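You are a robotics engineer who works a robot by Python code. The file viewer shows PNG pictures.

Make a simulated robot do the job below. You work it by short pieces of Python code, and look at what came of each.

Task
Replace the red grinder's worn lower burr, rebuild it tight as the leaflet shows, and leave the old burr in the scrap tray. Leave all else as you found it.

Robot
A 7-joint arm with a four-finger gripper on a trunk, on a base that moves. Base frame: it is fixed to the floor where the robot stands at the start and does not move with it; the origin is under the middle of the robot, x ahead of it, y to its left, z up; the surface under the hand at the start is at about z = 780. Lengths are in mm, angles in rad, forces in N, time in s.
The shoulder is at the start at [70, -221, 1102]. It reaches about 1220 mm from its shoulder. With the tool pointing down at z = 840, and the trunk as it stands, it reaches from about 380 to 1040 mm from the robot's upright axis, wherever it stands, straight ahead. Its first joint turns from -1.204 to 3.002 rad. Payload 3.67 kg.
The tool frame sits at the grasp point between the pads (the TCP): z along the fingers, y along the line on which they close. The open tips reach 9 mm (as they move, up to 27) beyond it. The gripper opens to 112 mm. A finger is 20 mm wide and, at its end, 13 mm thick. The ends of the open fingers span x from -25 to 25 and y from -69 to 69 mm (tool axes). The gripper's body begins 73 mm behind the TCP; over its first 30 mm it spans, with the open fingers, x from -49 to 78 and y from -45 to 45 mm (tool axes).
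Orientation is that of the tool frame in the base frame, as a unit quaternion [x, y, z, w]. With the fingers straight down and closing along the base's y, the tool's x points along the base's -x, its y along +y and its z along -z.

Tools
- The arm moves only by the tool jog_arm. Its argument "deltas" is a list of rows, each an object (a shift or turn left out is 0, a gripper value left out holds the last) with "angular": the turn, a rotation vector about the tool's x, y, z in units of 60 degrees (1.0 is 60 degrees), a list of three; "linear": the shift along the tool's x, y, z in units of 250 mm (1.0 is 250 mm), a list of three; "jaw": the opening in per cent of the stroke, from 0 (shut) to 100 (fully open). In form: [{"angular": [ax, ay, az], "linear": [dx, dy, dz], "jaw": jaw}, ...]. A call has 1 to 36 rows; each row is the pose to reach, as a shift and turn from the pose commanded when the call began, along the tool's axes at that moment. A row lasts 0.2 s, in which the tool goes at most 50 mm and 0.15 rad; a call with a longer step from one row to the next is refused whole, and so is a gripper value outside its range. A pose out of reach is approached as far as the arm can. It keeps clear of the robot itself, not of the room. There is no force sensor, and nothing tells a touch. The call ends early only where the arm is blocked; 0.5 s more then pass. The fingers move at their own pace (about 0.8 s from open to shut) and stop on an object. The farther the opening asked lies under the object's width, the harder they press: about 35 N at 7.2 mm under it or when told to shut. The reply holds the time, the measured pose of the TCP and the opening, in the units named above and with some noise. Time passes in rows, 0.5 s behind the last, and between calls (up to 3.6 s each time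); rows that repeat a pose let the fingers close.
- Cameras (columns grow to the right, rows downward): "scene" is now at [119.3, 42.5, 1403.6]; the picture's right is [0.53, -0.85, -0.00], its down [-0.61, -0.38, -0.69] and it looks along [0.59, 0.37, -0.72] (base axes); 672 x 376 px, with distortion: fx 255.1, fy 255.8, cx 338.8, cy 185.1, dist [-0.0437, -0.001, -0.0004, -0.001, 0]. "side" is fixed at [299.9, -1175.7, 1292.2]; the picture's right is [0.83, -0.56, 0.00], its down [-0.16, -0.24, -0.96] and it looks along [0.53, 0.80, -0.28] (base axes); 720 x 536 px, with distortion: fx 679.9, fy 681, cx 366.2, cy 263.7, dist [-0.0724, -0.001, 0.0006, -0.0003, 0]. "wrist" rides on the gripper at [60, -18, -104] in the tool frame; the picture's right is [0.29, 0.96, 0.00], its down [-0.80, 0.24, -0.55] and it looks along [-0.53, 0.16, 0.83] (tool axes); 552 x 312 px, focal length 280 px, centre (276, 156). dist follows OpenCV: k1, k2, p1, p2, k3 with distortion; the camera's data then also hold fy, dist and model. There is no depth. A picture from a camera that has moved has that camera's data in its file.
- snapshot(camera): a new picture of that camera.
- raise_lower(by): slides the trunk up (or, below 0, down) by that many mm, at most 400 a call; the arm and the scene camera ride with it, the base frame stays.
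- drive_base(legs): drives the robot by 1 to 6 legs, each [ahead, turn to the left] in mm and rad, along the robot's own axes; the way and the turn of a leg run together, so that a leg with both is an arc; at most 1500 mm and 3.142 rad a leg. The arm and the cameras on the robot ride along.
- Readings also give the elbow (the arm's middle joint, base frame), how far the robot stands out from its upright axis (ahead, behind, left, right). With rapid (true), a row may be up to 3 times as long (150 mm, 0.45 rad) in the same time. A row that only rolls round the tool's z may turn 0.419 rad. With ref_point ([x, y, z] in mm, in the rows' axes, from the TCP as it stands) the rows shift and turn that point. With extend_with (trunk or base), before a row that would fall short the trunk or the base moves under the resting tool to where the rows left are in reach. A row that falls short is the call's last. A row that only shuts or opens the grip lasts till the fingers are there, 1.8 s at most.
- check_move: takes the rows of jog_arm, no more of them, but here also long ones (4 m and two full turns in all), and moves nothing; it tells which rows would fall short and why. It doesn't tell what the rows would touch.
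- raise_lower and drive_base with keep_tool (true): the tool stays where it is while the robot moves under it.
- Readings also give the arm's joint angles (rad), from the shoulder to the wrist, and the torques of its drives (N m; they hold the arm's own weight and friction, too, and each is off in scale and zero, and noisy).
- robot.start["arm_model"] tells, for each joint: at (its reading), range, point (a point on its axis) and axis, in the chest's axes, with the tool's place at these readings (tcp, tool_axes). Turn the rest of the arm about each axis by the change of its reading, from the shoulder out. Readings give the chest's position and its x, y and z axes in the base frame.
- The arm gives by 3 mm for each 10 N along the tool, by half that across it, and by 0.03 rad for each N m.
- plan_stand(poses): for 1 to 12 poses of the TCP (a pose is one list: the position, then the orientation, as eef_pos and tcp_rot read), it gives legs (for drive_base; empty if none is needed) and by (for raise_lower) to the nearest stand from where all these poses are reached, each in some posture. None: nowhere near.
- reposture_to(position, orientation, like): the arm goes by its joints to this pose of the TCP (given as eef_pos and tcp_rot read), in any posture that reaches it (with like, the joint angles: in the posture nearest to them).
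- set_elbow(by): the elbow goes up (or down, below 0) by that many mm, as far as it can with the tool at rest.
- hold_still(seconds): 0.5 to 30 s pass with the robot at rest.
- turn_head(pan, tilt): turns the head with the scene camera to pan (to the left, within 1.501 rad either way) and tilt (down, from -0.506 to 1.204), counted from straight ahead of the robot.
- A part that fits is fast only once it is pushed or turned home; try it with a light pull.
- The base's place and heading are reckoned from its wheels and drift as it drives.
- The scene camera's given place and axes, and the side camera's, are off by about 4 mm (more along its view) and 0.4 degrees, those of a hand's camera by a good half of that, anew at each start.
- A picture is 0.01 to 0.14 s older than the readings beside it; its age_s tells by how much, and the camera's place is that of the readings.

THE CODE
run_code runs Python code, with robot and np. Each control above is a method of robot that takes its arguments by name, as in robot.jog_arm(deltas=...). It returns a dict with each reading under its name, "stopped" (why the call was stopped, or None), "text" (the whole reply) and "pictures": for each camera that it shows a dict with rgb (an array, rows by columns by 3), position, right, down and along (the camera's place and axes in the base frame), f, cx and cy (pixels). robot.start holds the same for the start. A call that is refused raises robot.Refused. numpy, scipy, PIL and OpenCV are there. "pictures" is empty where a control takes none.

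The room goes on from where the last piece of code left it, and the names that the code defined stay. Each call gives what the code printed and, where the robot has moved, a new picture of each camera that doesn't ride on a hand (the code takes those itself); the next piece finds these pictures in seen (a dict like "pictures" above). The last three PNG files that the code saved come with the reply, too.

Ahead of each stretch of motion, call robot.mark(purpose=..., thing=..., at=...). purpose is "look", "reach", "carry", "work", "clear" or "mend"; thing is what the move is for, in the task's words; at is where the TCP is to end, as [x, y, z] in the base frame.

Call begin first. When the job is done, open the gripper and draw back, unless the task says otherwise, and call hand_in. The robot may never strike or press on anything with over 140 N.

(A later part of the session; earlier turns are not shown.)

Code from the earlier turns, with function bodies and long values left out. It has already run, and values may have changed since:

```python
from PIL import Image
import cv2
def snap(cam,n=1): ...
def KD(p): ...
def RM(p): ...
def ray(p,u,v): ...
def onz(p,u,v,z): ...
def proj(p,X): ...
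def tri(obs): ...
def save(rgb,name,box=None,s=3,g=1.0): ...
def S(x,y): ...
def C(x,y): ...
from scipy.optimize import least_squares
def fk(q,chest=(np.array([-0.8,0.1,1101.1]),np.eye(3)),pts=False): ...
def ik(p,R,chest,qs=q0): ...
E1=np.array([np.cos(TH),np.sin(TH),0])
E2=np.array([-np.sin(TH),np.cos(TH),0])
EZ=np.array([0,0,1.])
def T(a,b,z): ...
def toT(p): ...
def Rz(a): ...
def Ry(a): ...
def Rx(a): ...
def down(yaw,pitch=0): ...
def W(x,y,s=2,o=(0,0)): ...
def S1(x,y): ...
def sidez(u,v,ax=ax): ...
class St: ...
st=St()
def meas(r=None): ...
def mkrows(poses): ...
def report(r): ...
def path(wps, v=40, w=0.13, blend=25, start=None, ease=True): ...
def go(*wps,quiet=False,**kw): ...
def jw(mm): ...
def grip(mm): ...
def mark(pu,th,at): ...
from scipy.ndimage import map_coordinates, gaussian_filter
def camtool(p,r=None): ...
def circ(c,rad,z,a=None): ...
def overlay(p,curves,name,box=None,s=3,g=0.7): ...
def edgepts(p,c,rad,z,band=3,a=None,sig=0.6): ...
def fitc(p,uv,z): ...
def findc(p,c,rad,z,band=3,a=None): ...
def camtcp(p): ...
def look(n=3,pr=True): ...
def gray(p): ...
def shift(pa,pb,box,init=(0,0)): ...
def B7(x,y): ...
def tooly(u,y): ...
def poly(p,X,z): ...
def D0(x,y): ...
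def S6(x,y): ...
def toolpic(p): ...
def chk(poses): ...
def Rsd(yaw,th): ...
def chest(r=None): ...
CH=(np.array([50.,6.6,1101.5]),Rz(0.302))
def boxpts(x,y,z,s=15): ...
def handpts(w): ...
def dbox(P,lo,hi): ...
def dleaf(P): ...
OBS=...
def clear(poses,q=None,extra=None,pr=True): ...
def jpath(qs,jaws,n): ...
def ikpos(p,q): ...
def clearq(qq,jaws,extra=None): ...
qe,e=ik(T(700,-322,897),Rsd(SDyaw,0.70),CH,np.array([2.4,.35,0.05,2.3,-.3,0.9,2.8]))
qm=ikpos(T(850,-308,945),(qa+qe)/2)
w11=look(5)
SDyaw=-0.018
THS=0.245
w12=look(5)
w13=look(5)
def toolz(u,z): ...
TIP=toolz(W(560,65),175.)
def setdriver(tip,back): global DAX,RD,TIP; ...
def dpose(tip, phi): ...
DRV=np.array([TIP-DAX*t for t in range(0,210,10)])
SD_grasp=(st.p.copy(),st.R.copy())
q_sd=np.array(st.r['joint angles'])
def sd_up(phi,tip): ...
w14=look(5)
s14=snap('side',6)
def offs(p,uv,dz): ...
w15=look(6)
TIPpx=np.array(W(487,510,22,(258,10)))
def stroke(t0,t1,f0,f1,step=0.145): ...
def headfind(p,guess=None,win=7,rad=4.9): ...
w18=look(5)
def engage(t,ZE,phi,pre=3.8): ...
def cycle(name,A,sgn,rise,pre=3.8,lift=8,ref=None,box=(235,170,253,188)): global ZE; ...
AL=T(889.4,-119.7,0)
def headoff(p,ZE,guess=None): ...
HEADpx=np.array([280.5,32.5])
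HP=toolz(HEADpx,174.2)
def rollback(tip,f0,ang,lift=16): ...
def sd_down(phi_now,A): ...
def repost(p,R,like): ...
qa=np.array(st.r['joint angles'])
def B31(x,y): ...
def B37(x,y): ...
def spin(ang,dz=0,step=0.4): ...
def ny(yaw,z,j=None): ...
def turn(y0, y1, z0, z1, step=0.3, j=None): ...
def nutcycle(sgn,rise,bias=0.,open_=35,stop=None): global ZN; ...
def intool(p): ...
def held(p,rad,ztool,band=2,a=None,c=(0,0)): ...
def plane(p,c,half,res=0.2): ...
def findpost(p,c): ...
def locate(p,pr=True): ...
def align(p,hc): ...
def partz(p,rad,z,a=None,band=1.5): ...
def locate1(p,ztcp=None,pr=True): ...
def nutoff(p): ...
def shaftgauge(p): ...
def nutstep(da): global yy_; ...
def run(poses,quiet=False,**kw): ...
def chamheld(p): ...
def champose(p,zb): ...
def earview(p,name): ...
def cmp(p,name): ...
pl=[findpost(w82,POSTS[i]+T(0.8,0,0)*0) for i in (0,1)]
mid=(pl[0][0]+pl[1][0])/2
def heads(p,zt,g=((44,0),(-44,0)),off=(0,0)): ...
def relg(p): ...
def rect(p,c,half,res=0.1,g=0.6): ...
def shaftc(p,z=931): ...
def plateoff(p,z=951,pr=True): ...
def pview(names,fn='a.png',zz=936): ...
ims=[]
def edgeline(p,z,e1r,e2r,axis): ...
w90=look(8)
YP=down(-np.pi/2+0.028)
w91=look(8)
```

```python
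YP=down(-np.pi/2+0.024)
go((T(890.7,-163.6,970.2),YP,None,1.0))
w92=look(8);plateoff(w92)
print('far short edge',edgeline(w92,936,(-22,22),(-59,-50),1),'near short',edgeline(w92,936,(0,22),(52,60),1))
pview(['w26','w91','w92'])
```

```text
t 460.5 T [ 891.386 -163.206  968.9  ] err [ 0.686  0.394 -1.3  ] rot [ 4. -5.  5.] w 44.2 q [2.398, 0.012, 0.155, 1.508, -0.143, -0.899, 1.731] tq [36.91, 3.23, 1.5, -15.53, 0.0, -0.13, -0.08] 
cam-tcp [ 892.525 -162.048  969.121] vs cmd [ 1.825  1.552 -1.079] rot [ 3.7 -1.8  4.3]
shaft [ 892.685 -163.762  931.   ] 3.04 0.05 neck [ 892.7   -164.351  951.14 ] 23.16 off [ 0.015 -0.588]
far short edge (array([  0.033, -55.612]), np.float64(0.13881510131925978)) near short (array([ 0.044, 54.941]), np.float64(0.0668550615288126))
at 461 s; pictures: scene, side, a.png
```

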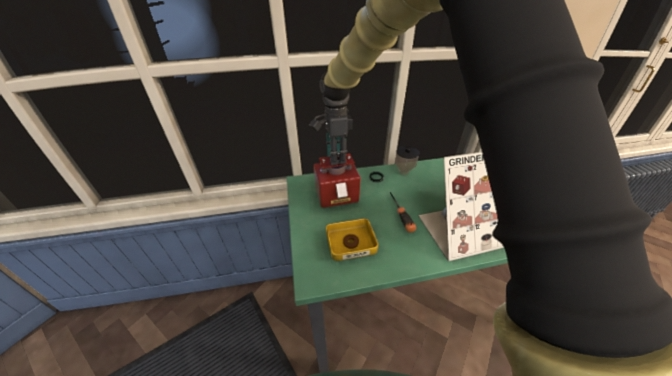

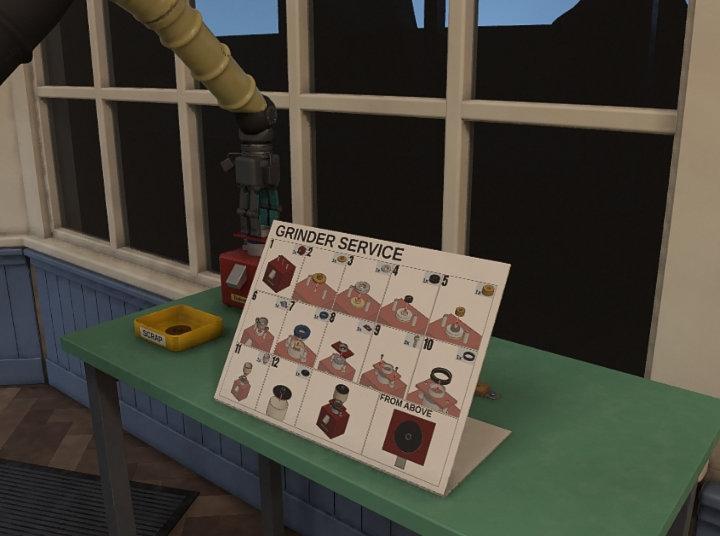

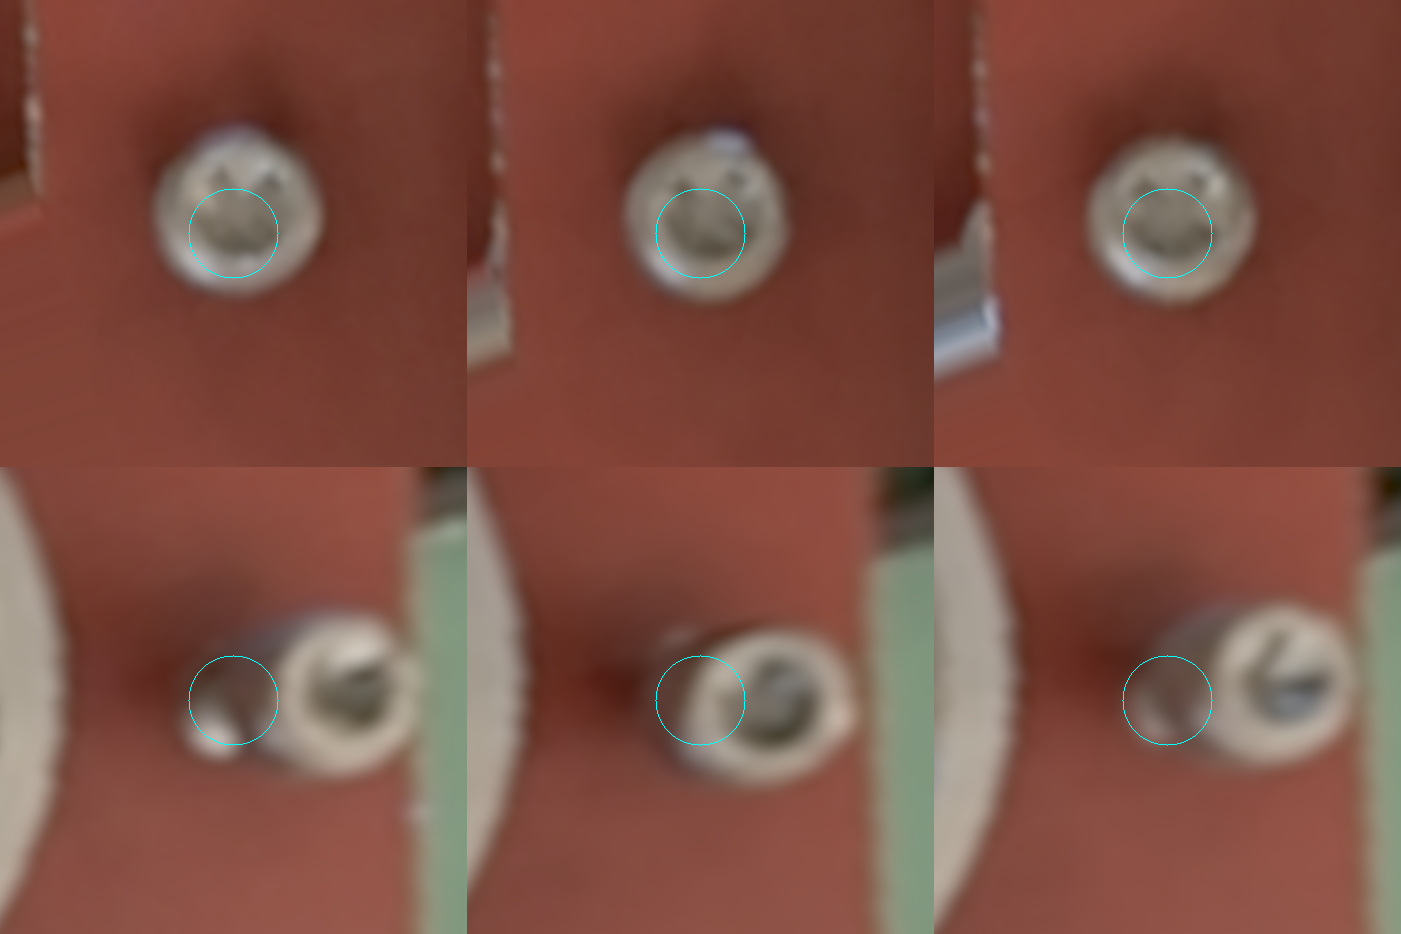

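```python
YP=down(-np.pi/2+0.017)
go((T(890.4,-162.5,970.0),YP,None,1.0))
w93=look(8);plateoff(w93)
print('far short edge',edgeline(w93,936,(-22,22),(-59,-50),1),'near short',edgeline(w93,936,(0,22),(52,60),1))
pview(['w26','w92','w93'])
```

```text
t 461.2 T [ 891.512 -163.141  968.9  ] err [ 1.112 -0.641 -1.1  ] rot [ 4. -2.  5.] w 44.2 q [2.398, 0.01, 0.154, 1.508, -0.14, -0.897, 1.737] tq [37.75, 2.63, 1.71, -15.47, -0.09, -0.04, -0.01] 
cam-tcp [ 892.107 -163.007  970.336] vs cmd [ 1.707 -0.507  0.336] rot [ 3.5 -2.1  2.4]
shaft [ 892.419 -165.269  931.   ] 3.03 0.06 neck [ 892.256 -165.312  952.36 ] 23.16 off [-0.163 -0.043]
far short edge (array([  0.026, -56.061]), np.float64(0.15244233337039859)) near short (array([ 0.034, 55.465]), np.float64(0.05754980530027609))
at 461 s; pictures: scene, side, a.png
```

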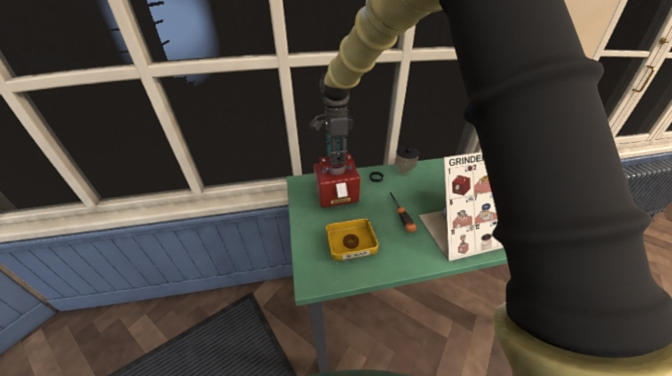

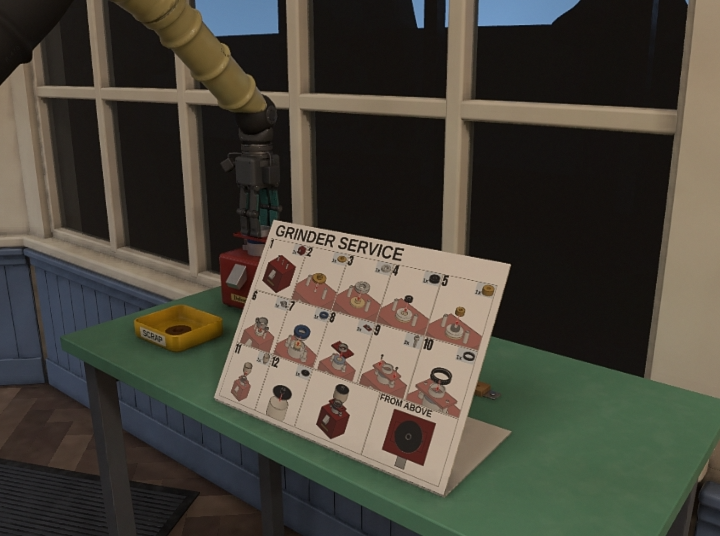

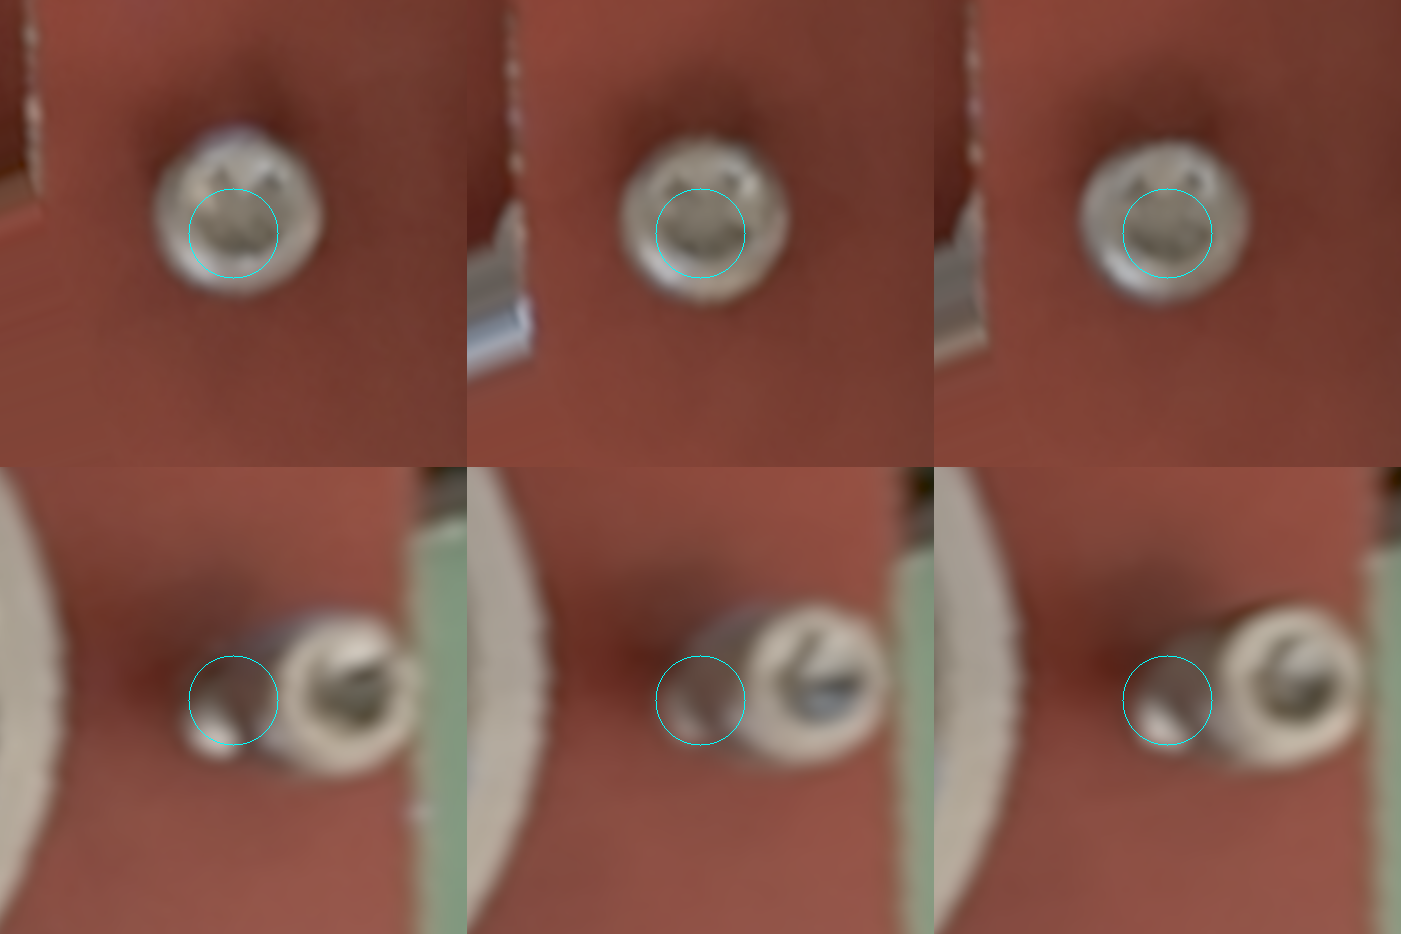

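```python
print(qa,qm,qe,q_sd)
for q_ in (qa,qm,qe):
    p_,R_=fk(np.array(q_),CH);print(toT(p_),toT(R_[:,2]),toT(R_[:,0]))
a,R=camtcp(w11);print(toT(a),toT(R[:,2]),toT(R[:,0]))
print(CH[0], st.r.keys())
print({k:st.r[k] for k in st.r if 'chest' in k})
save(w11['rgb'],'a.png',s=2,g=0.7);save(w12['rgb'],'b.png',s=2,g=0.7);save(w13['rgb'],'c.png',s=2,g=0.7)
```

```text
[2.269 1.196 1.107 2.283 1.288 1.161 1.049] [ 2.553  0.279  0.016  1.927 -0.158 -0.118  1.46 ] [ 2.576  0.291 -0.082  2.413 -0.04   0.719  2.888] [ 2.018  1.169  0.4    2.372 -0.443  1.185  2.159]
[ 717.024 -297.816 1068.982] [ 0.641  0.067 -0.765] [0.761 0.076 0.645]
[ 850. -308.  945.] [ 0.497  0.117 -0.86 ] [-0.076  0.993  0.092]
[ 700. -322.  897.] [ 0.764 -0.023 -0.644] [ 0.644 -0.019  0.765]
[ 699.367 -322.423  895.077] [ 0.765 -0.015 -0.644] [ 0.644 -0.019  0.765]
[  50.     6.6 1101.5] dict_keys(['stopped', 'text', 'time_s', 'eef_pos', 'tcp_rot', 'gripper_width', 'joint angles', 'joint torques', 'elbow', "joints allow a turn about the tool's z of", 'trunk travel left (down, up)', 'robot x, y, heading', 'stands out', 'chest position', 'chest axes', 'head pan, tilt', 'pictures'])
{'chest position': [50.1, 7.6, 1102.0], 'chest axes': [[0.9548, 0.2974, -0.0001], [-0.2974, 0.9548, 0.0001], [0.0002, -0.0001, 1.0]]}
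at 461 s; pictures: a.png, b.png, c.png
```

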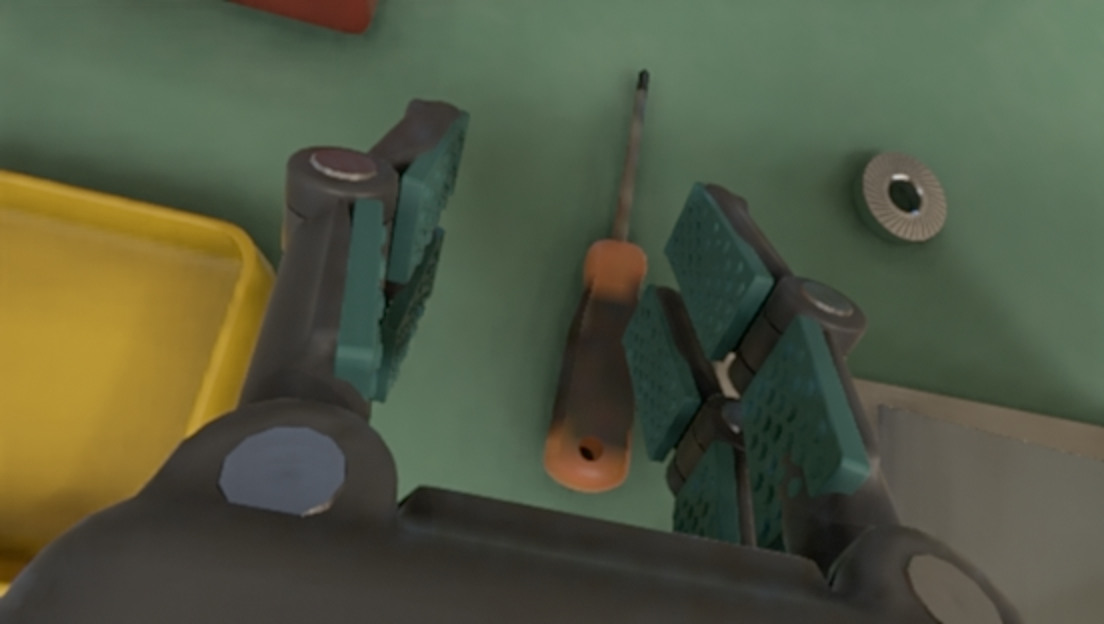

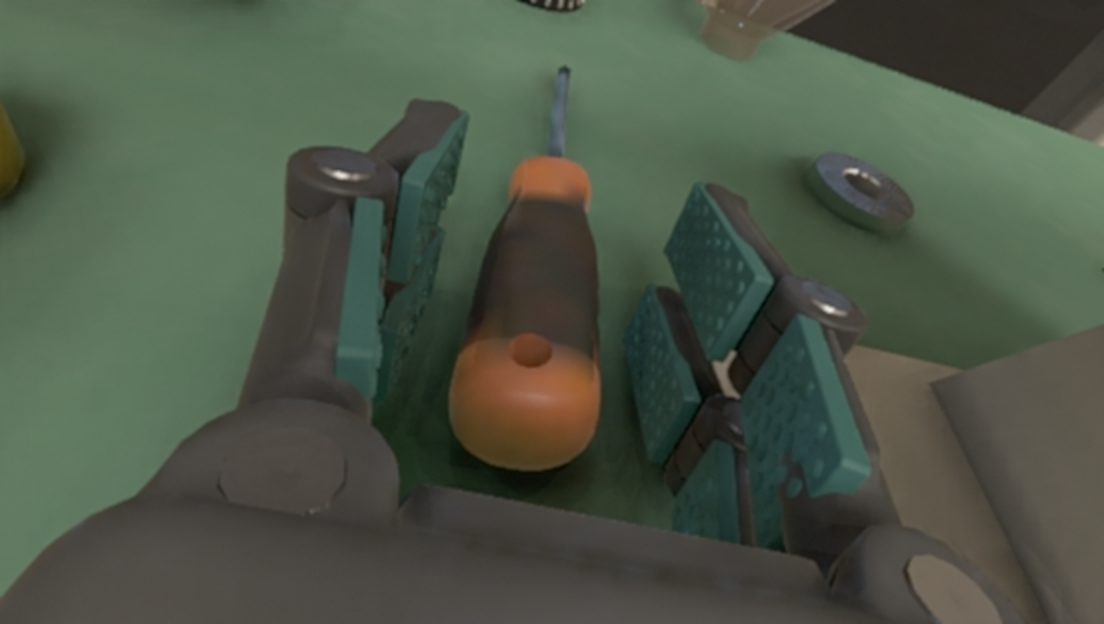

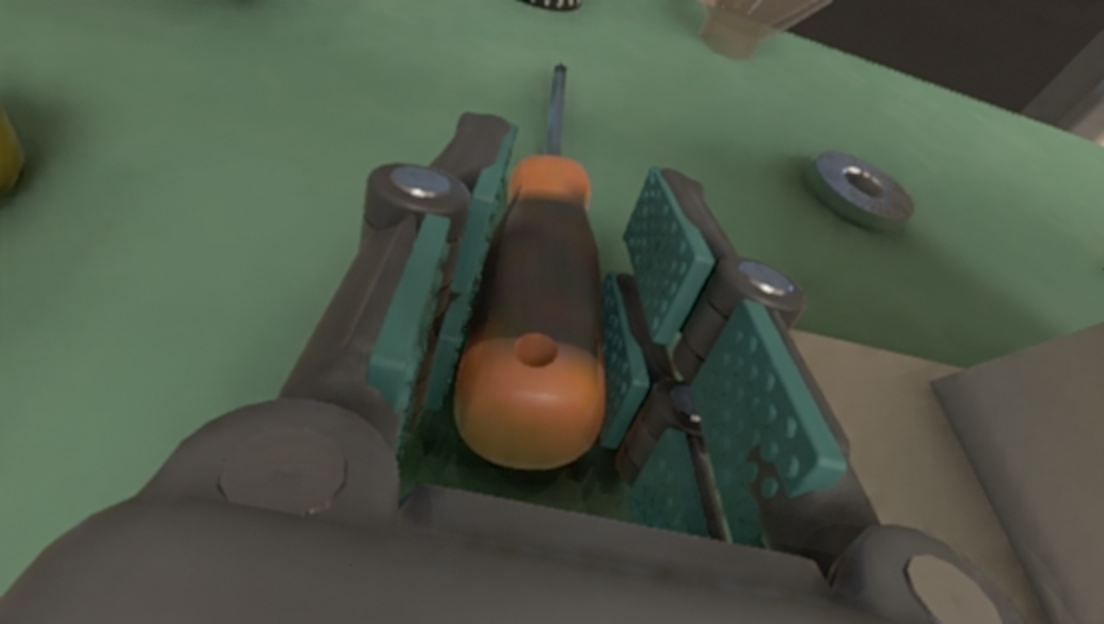

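```python
mark('clear','top plate',T(890.4,-162.5,1010))
grip(58)
go((T(890.4,-162.5,985),None,None,20),(T(888,-166,1012),None,jw(54),30))
w94=look(6);s94=snap('side',8)
plateoff(w94)
pview(['w25','w94'])
save(w94['rgb'],'b.png',s=2,g=0.7)
OBS['top']=((862,-222,900),(922,-106,953))
qn=np.array(st.r['joint angles'])
qm2=ikpos(T(800,-265,1000),(qn+qe)/2)
print(qm2);clearq([qn,qm2,qe],[jw(54)]*3)
ps=jpath([qn,qm2,qe],[jw(54)]*3,0);print(len(ps));print(np.array([toT(x[0]) for x in ps]))
chk(ps)
```

```text
t 462.0 T [ 888.163 -163.436  969.4  ] err [-2.237 -0.936 -0.6  ] rot [ 4. -2.  5.] w 58.2 q [2.4, 0.01, 0.154, 1.511, -0.14, -0.897, 1.737] tq [37.98, 2.35, 2.79, -16.85, 0.25, -0.16, 0.0] 
t 463.8 T [ 887.494 -165.532 1012.4  ] err [-0.506  0.468  0.4  ] rot [ 4. -2.  5.] w 53.6 q [2.45, 0.019, 0.159, 1.501, -0.138, -0.958, 1.733] tq [37.2, 1.73, 2.54, -15.86, 0.28, -0.11, 0.01] 
cam-tcp [ 888.254 -165.362 1012.473] vs cmd [0.254 0.638 0.473] rot [ 2.6 -1.4  2.2]
shaft [ 892.214 -164.875  931.   ] 3.08 0.08 neck [ 891.98  -165.161  952.161] 23.22 off [-0.234 -0.286]
[ 2.697  0.26   0.039  2.057 -0.089 -0.119  2.31 ]
{'leaf': 53, 'table': 80, 'body': 38, 'top': 33, 'hopper': 169, 'tray': 63}
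14
[[ 877.405 -185.545 1020.512]
 [ 867.059 -203.393 1026.702]
 [ 855.706 -218.674 1030.378]
 [ 843.852 -231.506 1030.83 ]
 [ 831.904 -242.224 1027.647]
 [ 820.101 -251.323 1020.691]
 [ 808.485 -259.389 1010.038]
 [ 796.905 -267.021  995.928]
 [ 784.922 -274.754  979.123]
 [ 771.869 -282.947  961.003]
 [ 757.199 -291.777  942.747]
 [ 740.499 -301.29   925.368]
 [ 721.486 -311.418  909.81 ]
 [ 700.    -322.     897.   ]]
every row is in reach
at 464 s; pictures: scene, side, a.png, b.png
```

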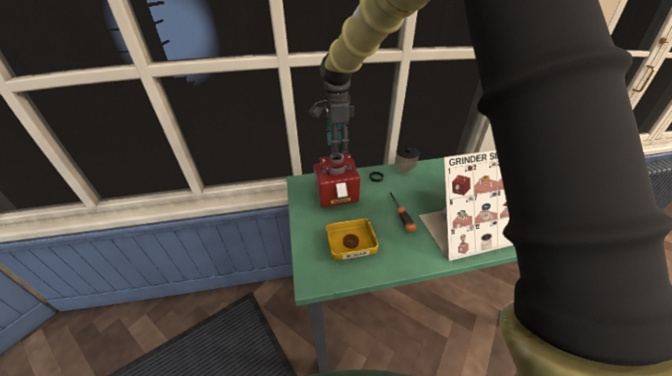

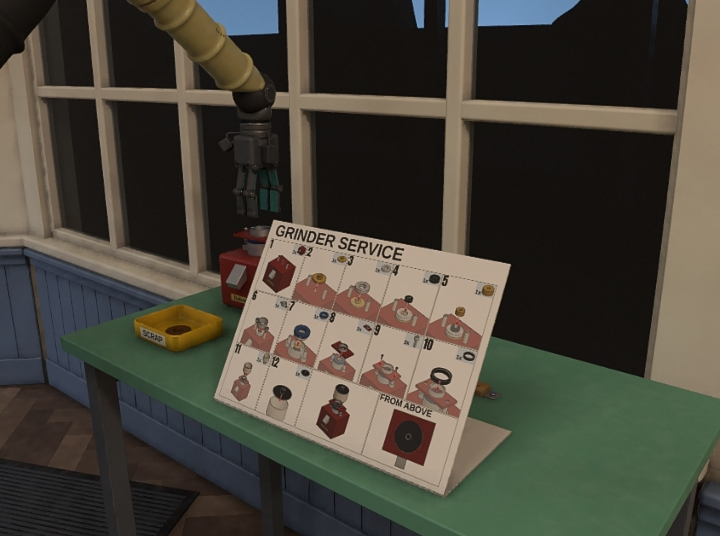

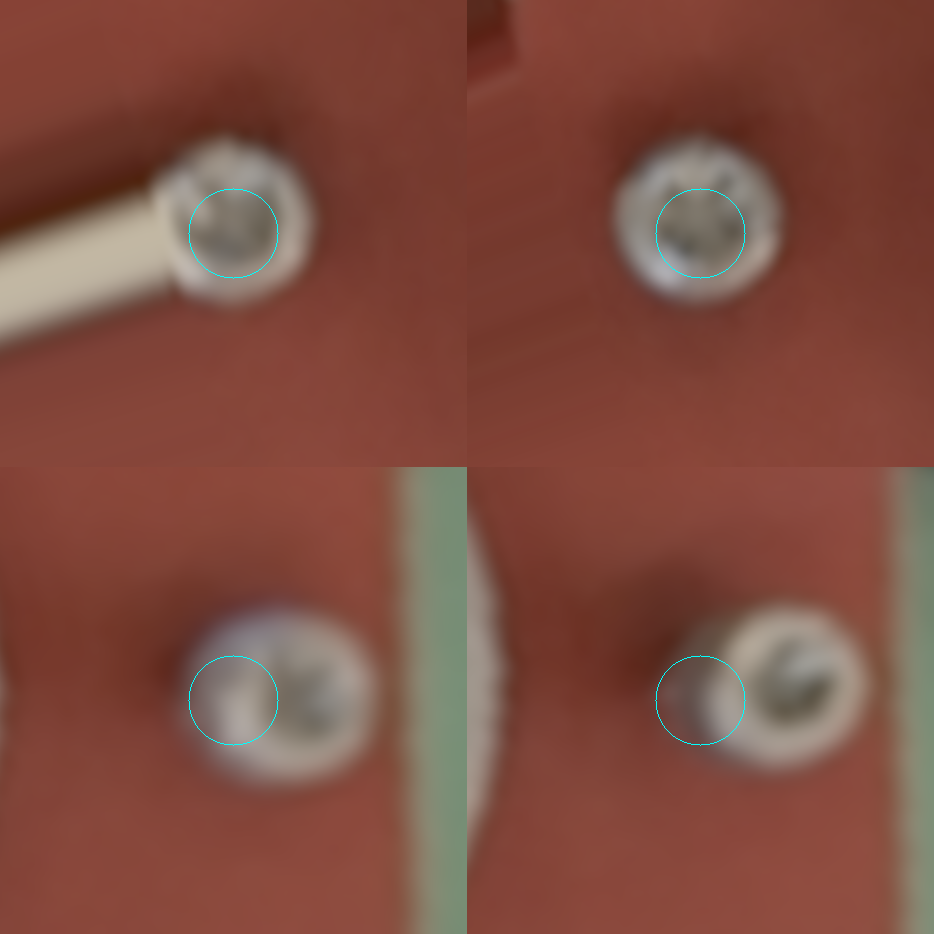

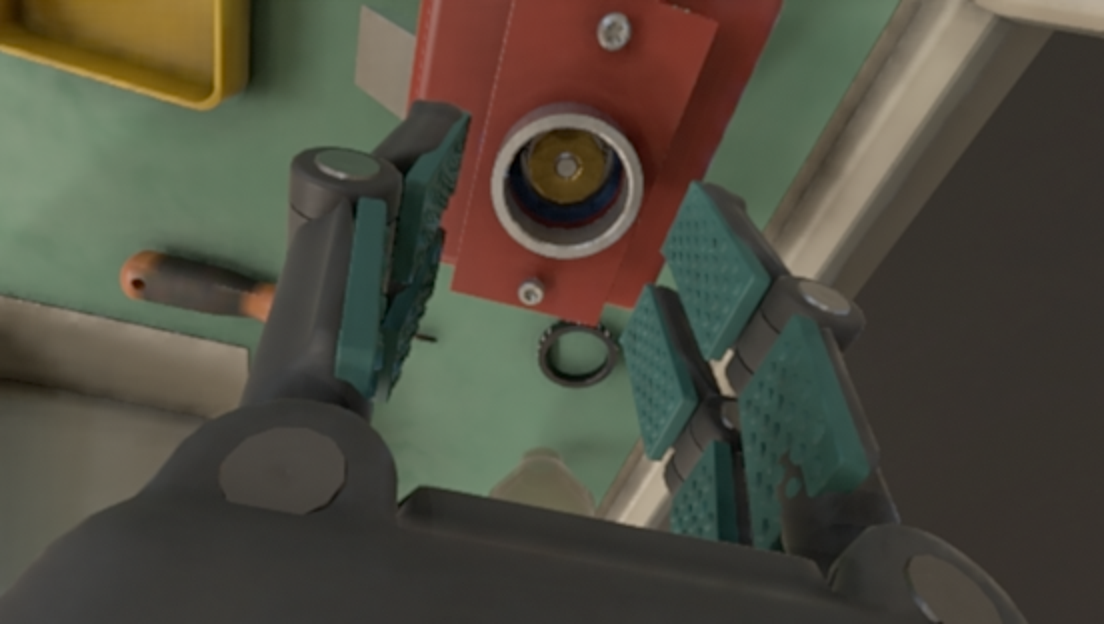

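```python
mark('reach','screwdriver',SD_grasp[0])
ps[-1]=(T(700,-322,897),Rsd(SDyaw,0.70),jw(54))
run(ps)
w95=look(4)
save(np.concatenate([w11['rgb'][0:280,220:400],w95['rgb'][0:280,220:400]],1),'a.png',s=3.5,g=0.7)
ims=[]
for p in (w11,w95):
    im=rect(p,T(750,-362,797),125,0.25)[:,380:620];ims.append(im)
Image.fromarray(np.concatenate(ims,1)).save('b.png')
```

```text
t 467.1 T [ 700.063 -320.262  898.2  ] err [0.063 1.738 1.2  ] rot [-0. -4.  4.] w 53.6 q [2.58, 0.604, 0.066, 2.416, 0.22, 0.75, 2.391] tq [23.55, -18.61, 11.31, -4.26, -0.57, 0.6, -0.01] 
cam-tcp [ 700.638 -322.557  897.323] vs cmd [ 0.638 -0.557  0.323] rot [-0.1 -1.7  2.7]
at 467 s; pictures: scene, side, a.png, b.png
```

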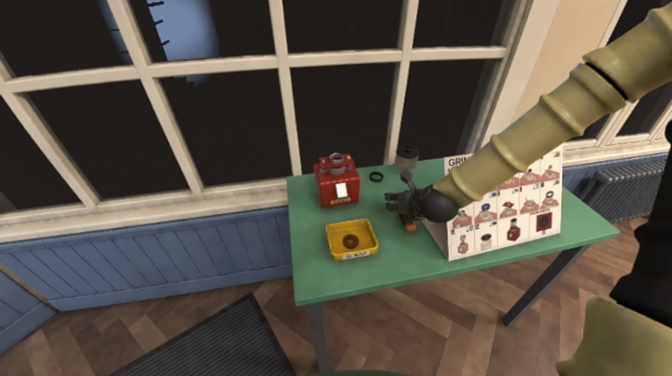

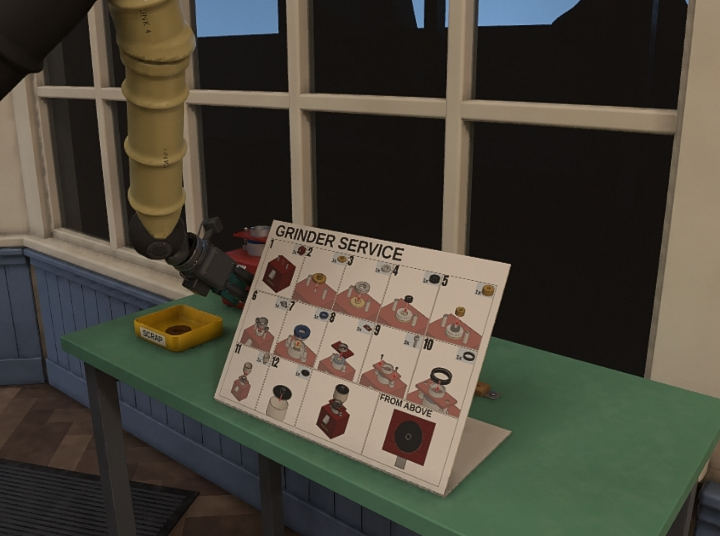

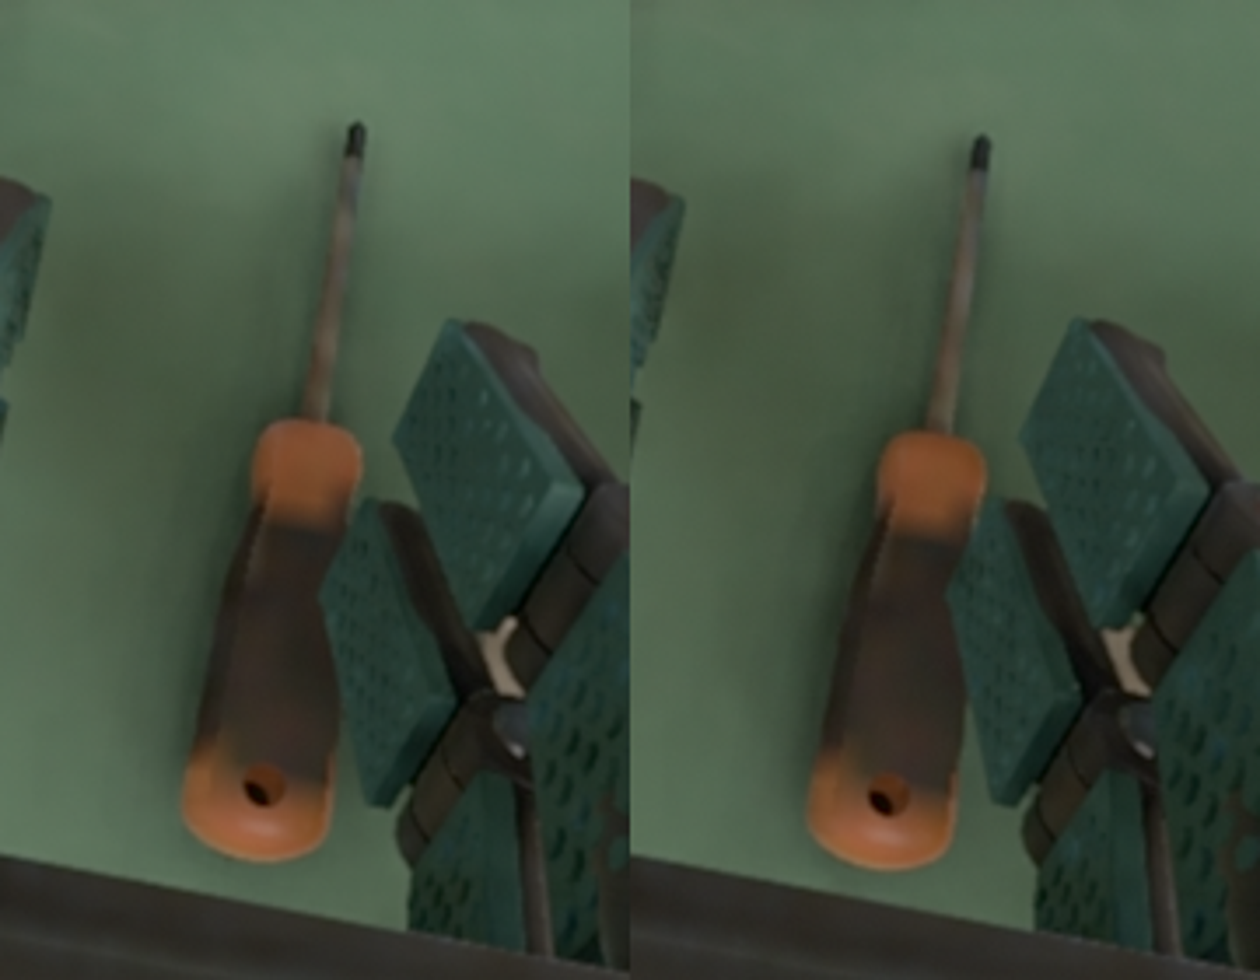

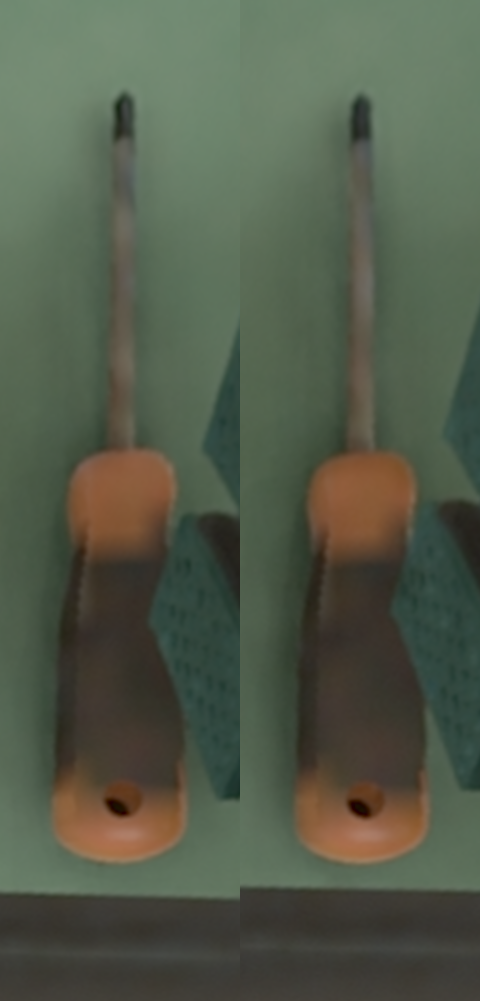

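```python
SDp2=T(688,-362.5,814);SDR2=Rsd(-0.015,THS)
ps=path([(T(690,-358,862),Rsd(-0.015,THS+0.06),None),(SDp2+EZ*25,SDR2,None,25),(SDp2,None,None,12)])
clear(ps);chk(ps)
run(ps)
w96=look(4)
save(np.concatenate([w12['rgb'][0:280,190:360],w96['rgb'][0:280,190:360]],1),'a.png',s=3.5,g=0.7)
print(toT(camtcp(w12)[0]))
```

```text
{'leaf': 12, 'table': 3, 'body': 81, 'top': 142, 'hopper': 202, 'tray': 64, 'ikerr': 0} q end [ 2.17   0.885  0.115  2.373 -0.449  1.318  2.464]
every row is in reach
t 469.3 T [ 689.676 -361.349  812.2  ] err [ 1.676  1.151 -1.8  ] rot [ 3.  1. -1.] w 53.6 q [2.159, 0.901, 0.134, 2.37, -0.449, 1.311, 2.449] tq [24.1, -17.06, 12.87, 3.1, -1.37, 0.78, -0.07] 
cam-tcp [ 690.188 -361.923  812.833] vs cmd [ 2.188  0.577 -1.167] rot [6.  0.6 1. ]
[ 688.692 -361.95   814.026]
at 469 s; pictures: scene, side, a.png
```

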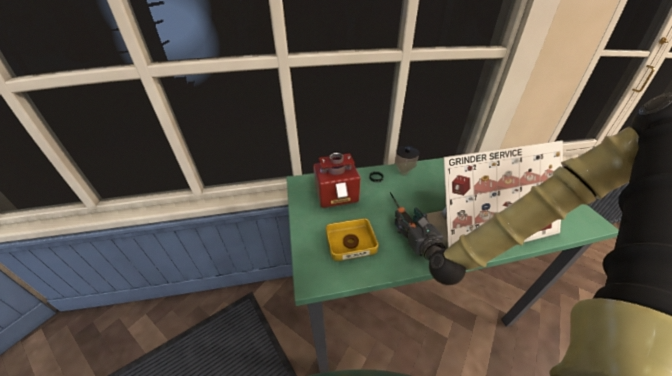

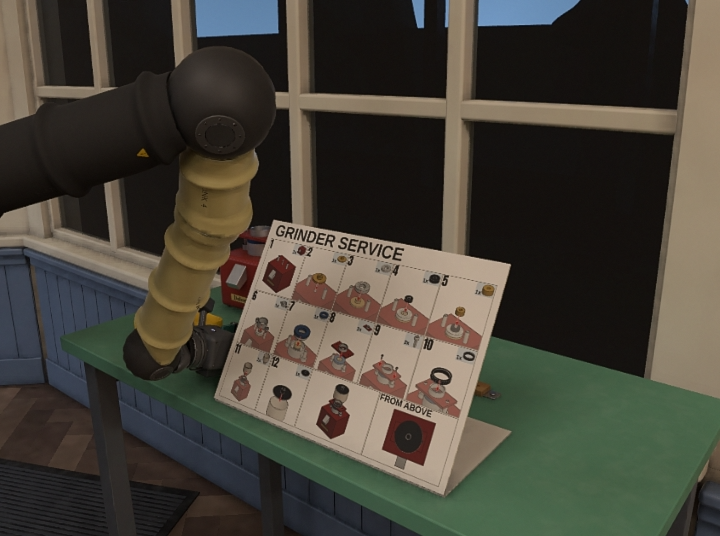

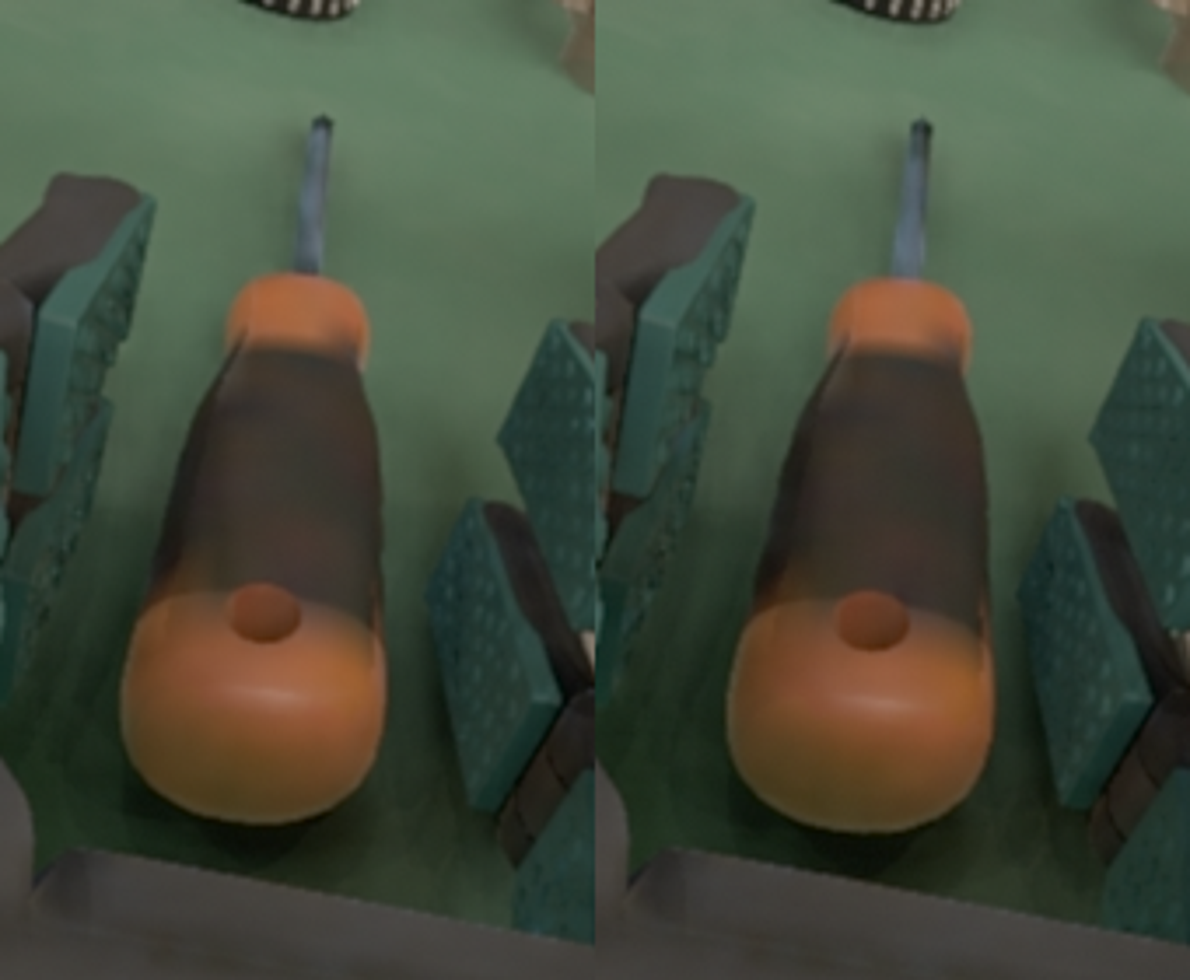

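```python
run([(st.p,st.R,jw(42)),(st.p,st.R,jw(34)),(st.p,st.R,jw(22))])
w97=look(4)
save(np.concatenate([w13['rgb'][0:280,190:360],w97['rgb'][0:280,190:360]],1),'a.png',s=3.5,g=0.7)
print('tip',shift(w13,w97,(272,26,290,50)),'collar',shift(w13,w97,(255,72,298,98)),'hole',shift(w13,w97,(255,165,282,186)))
print(toT(camtcp(w14)[0]+camtcp(w14)[1]@TIP),toT(camtcp(w15)[0]+camtcp(w15)[1]@TIP))
save(np.concatenate([w14['rgb'][0:120,220:340],w15['rgb'][0:120,220:340],w18['rgb'][0:120,220:340]],1),'b.png',s=4,g=0.7)
ps=path(sd_up(2.7,np.r_[AL[:2],958]),w=0.138);print(len(ps));qs=clear(ps,extra=DRV);print(qs[::3])
```

```text
t 470.8 T [ 688.705 -362.089  813.2  ] err [ 0.705  0.411 -0.8  ] rot [-1.  0.  1.] w 34.0 q [2.161, 0.901, 0.131, 2.37, -0.449, 1.311, 2.443] tq [23.35, -16.89, 12.44, 2.92, -0.89, 0.78, -0.05] 
cam-tcp [ 689.082 -363.929  813.482] vs cmd [ 1.082 -1.429 -0.518] rot [ 1.8 -1.3  1.4]
tip [2.624 0.827] collar [0.859 0.388] hole [-1.28   1.019]
[ 894.01  -120.989  959.135] [ 890.533 -121.469  945.686]
21
{'leaf': 12, 'table': 10, 'body': 59, 'top': 6, 'hopper': 91, 'tray': 75, 'ikerr': 0} q end [ 2.434 -0.151  0.072  1.174  0.002 -1.427  2.84 ]
[[ 2.185  0.906  0.122  2.38  -0.442  1.302  2.441]
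 [ 2.398  0.888  0.082  2.462 -0.313  1.237  2.401]
 [ 2.759  0.769  0.016  2.471 -0.111  0.82   2.367]
 [ 2.957  0.62   0.032  2.266 -0.055  0.087  2.376]
 [ 2.869  0.287  0.098  1.98   0.024 -0.414  2.541]
 [ 2.691  0.001  0.1    1.59   0.032 -0.95   2.728]
 [ 2.45  -0.148  0.073  1.144  0.002 -1.47   2.838]]
at 471 s; pictures: scene, side, a.png, b.png
```

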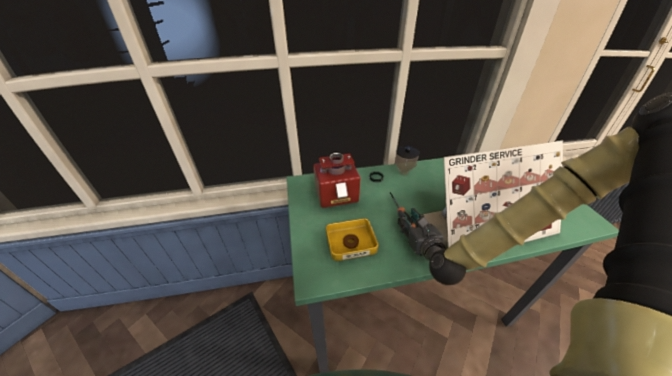

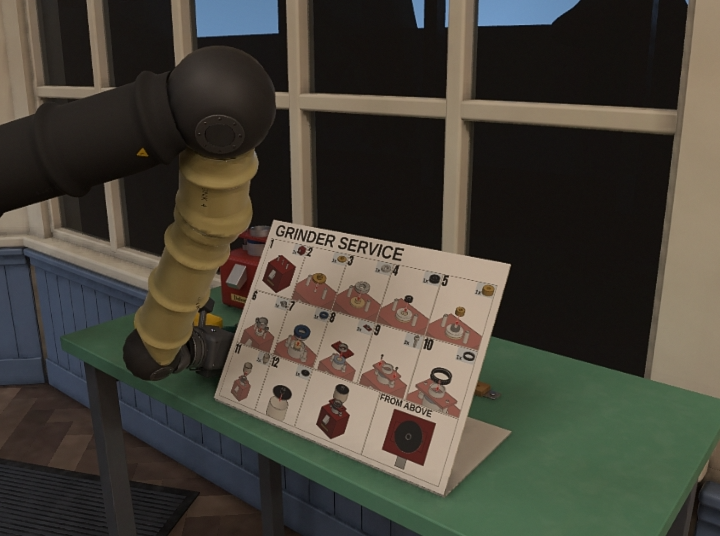

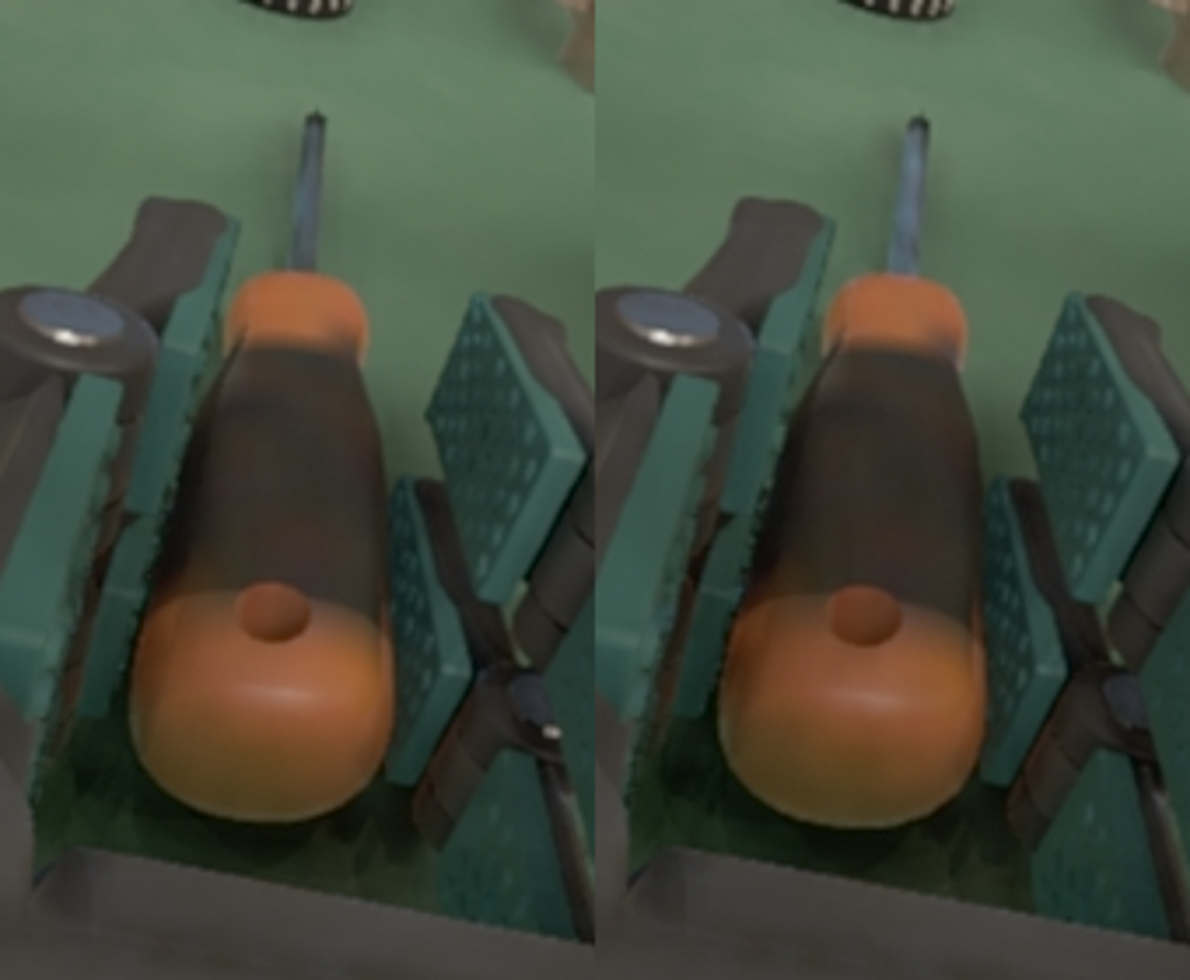

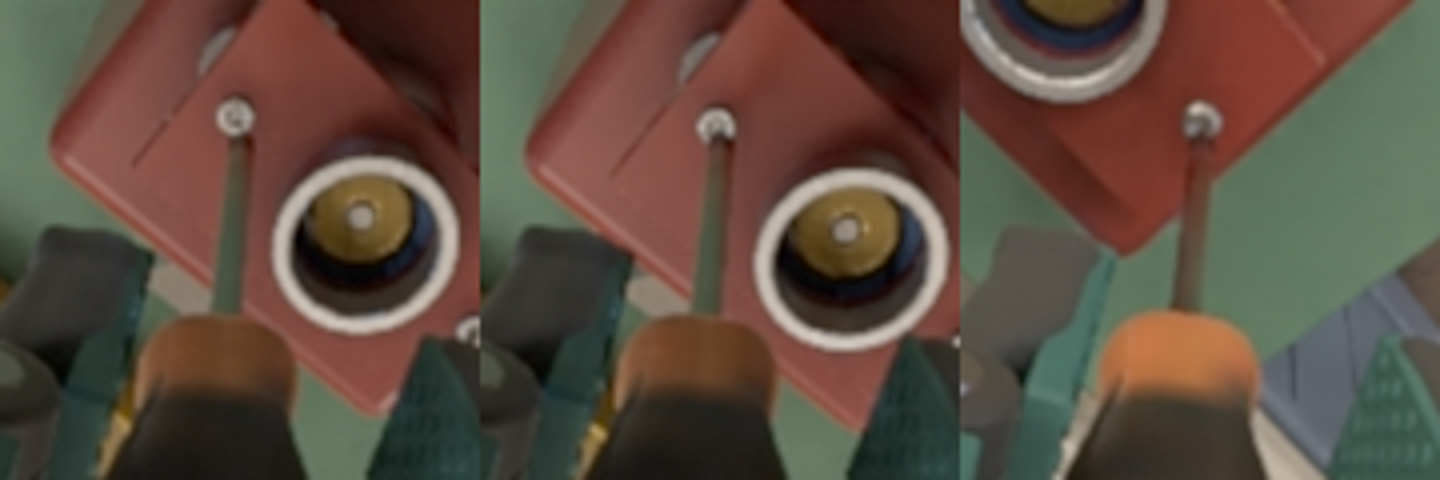

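```python
TIP_old,DAX_old,HEADpx_old,TIPpx_old,HP_old=TIP.copy(),DAX.copy(),HEADpx.copy(),TIPpx.copy(),HP.copy()
TIPpx=TIPpx_old+np.array([2.4,0.7])
setdriver(toolz(TIPpx,176.2),np.array([-21.9,-0.1,-11]))
print(TIP,DAX)
SD_grasp=(st.p.copy(),st.R.copy())
tip=np.r_[AL[:2],962]
ps=path(sd_up(2.7,tip),w=0.138);chk(ps)
mark('carry','screwdriver',ps[-1][0])
run(ps);st.phi=2.7
print(st.r["joints allow a turn about the tool's z of"])
w98=look(6);s98=snap('side',8)
save(np.concatenate([w14['rgb'][0:200,220:340],w98['rgb'][0:200,220:340]],1),'a.png',s=5,g=0.7)
save(np.concatenate([s14['rgb'][130:270,200:300],s98['rgb'][130:270,200:300]],1),'b.png',s=6,g=0.7)
```

```text
[ 14.544   0.641 176.2  ] [0.191 0.004 0.982]
every row is in reach
t 475.6 T [ 907.211 -114.617 1138.8  ] err [ 0.257 -3.161  1.067] rot [-1. -6. -4.] w 33.1 q [2.438, -0.164, 0.044, 1.171, 0.038, -1.436, 2.82] tq [39.03, 8.58, -1.79, -18.71, 0.11, -0.31, -0.01] 
[0.175, -6.283]
cam-tcp [ 909.297 -114.685 1138.474] vs cmd [ 2.342 -3.23   0.741] rot [-1.1 -7.5 -5. ]
at 476 s; pictures: scene, side, a.png, b.png
```

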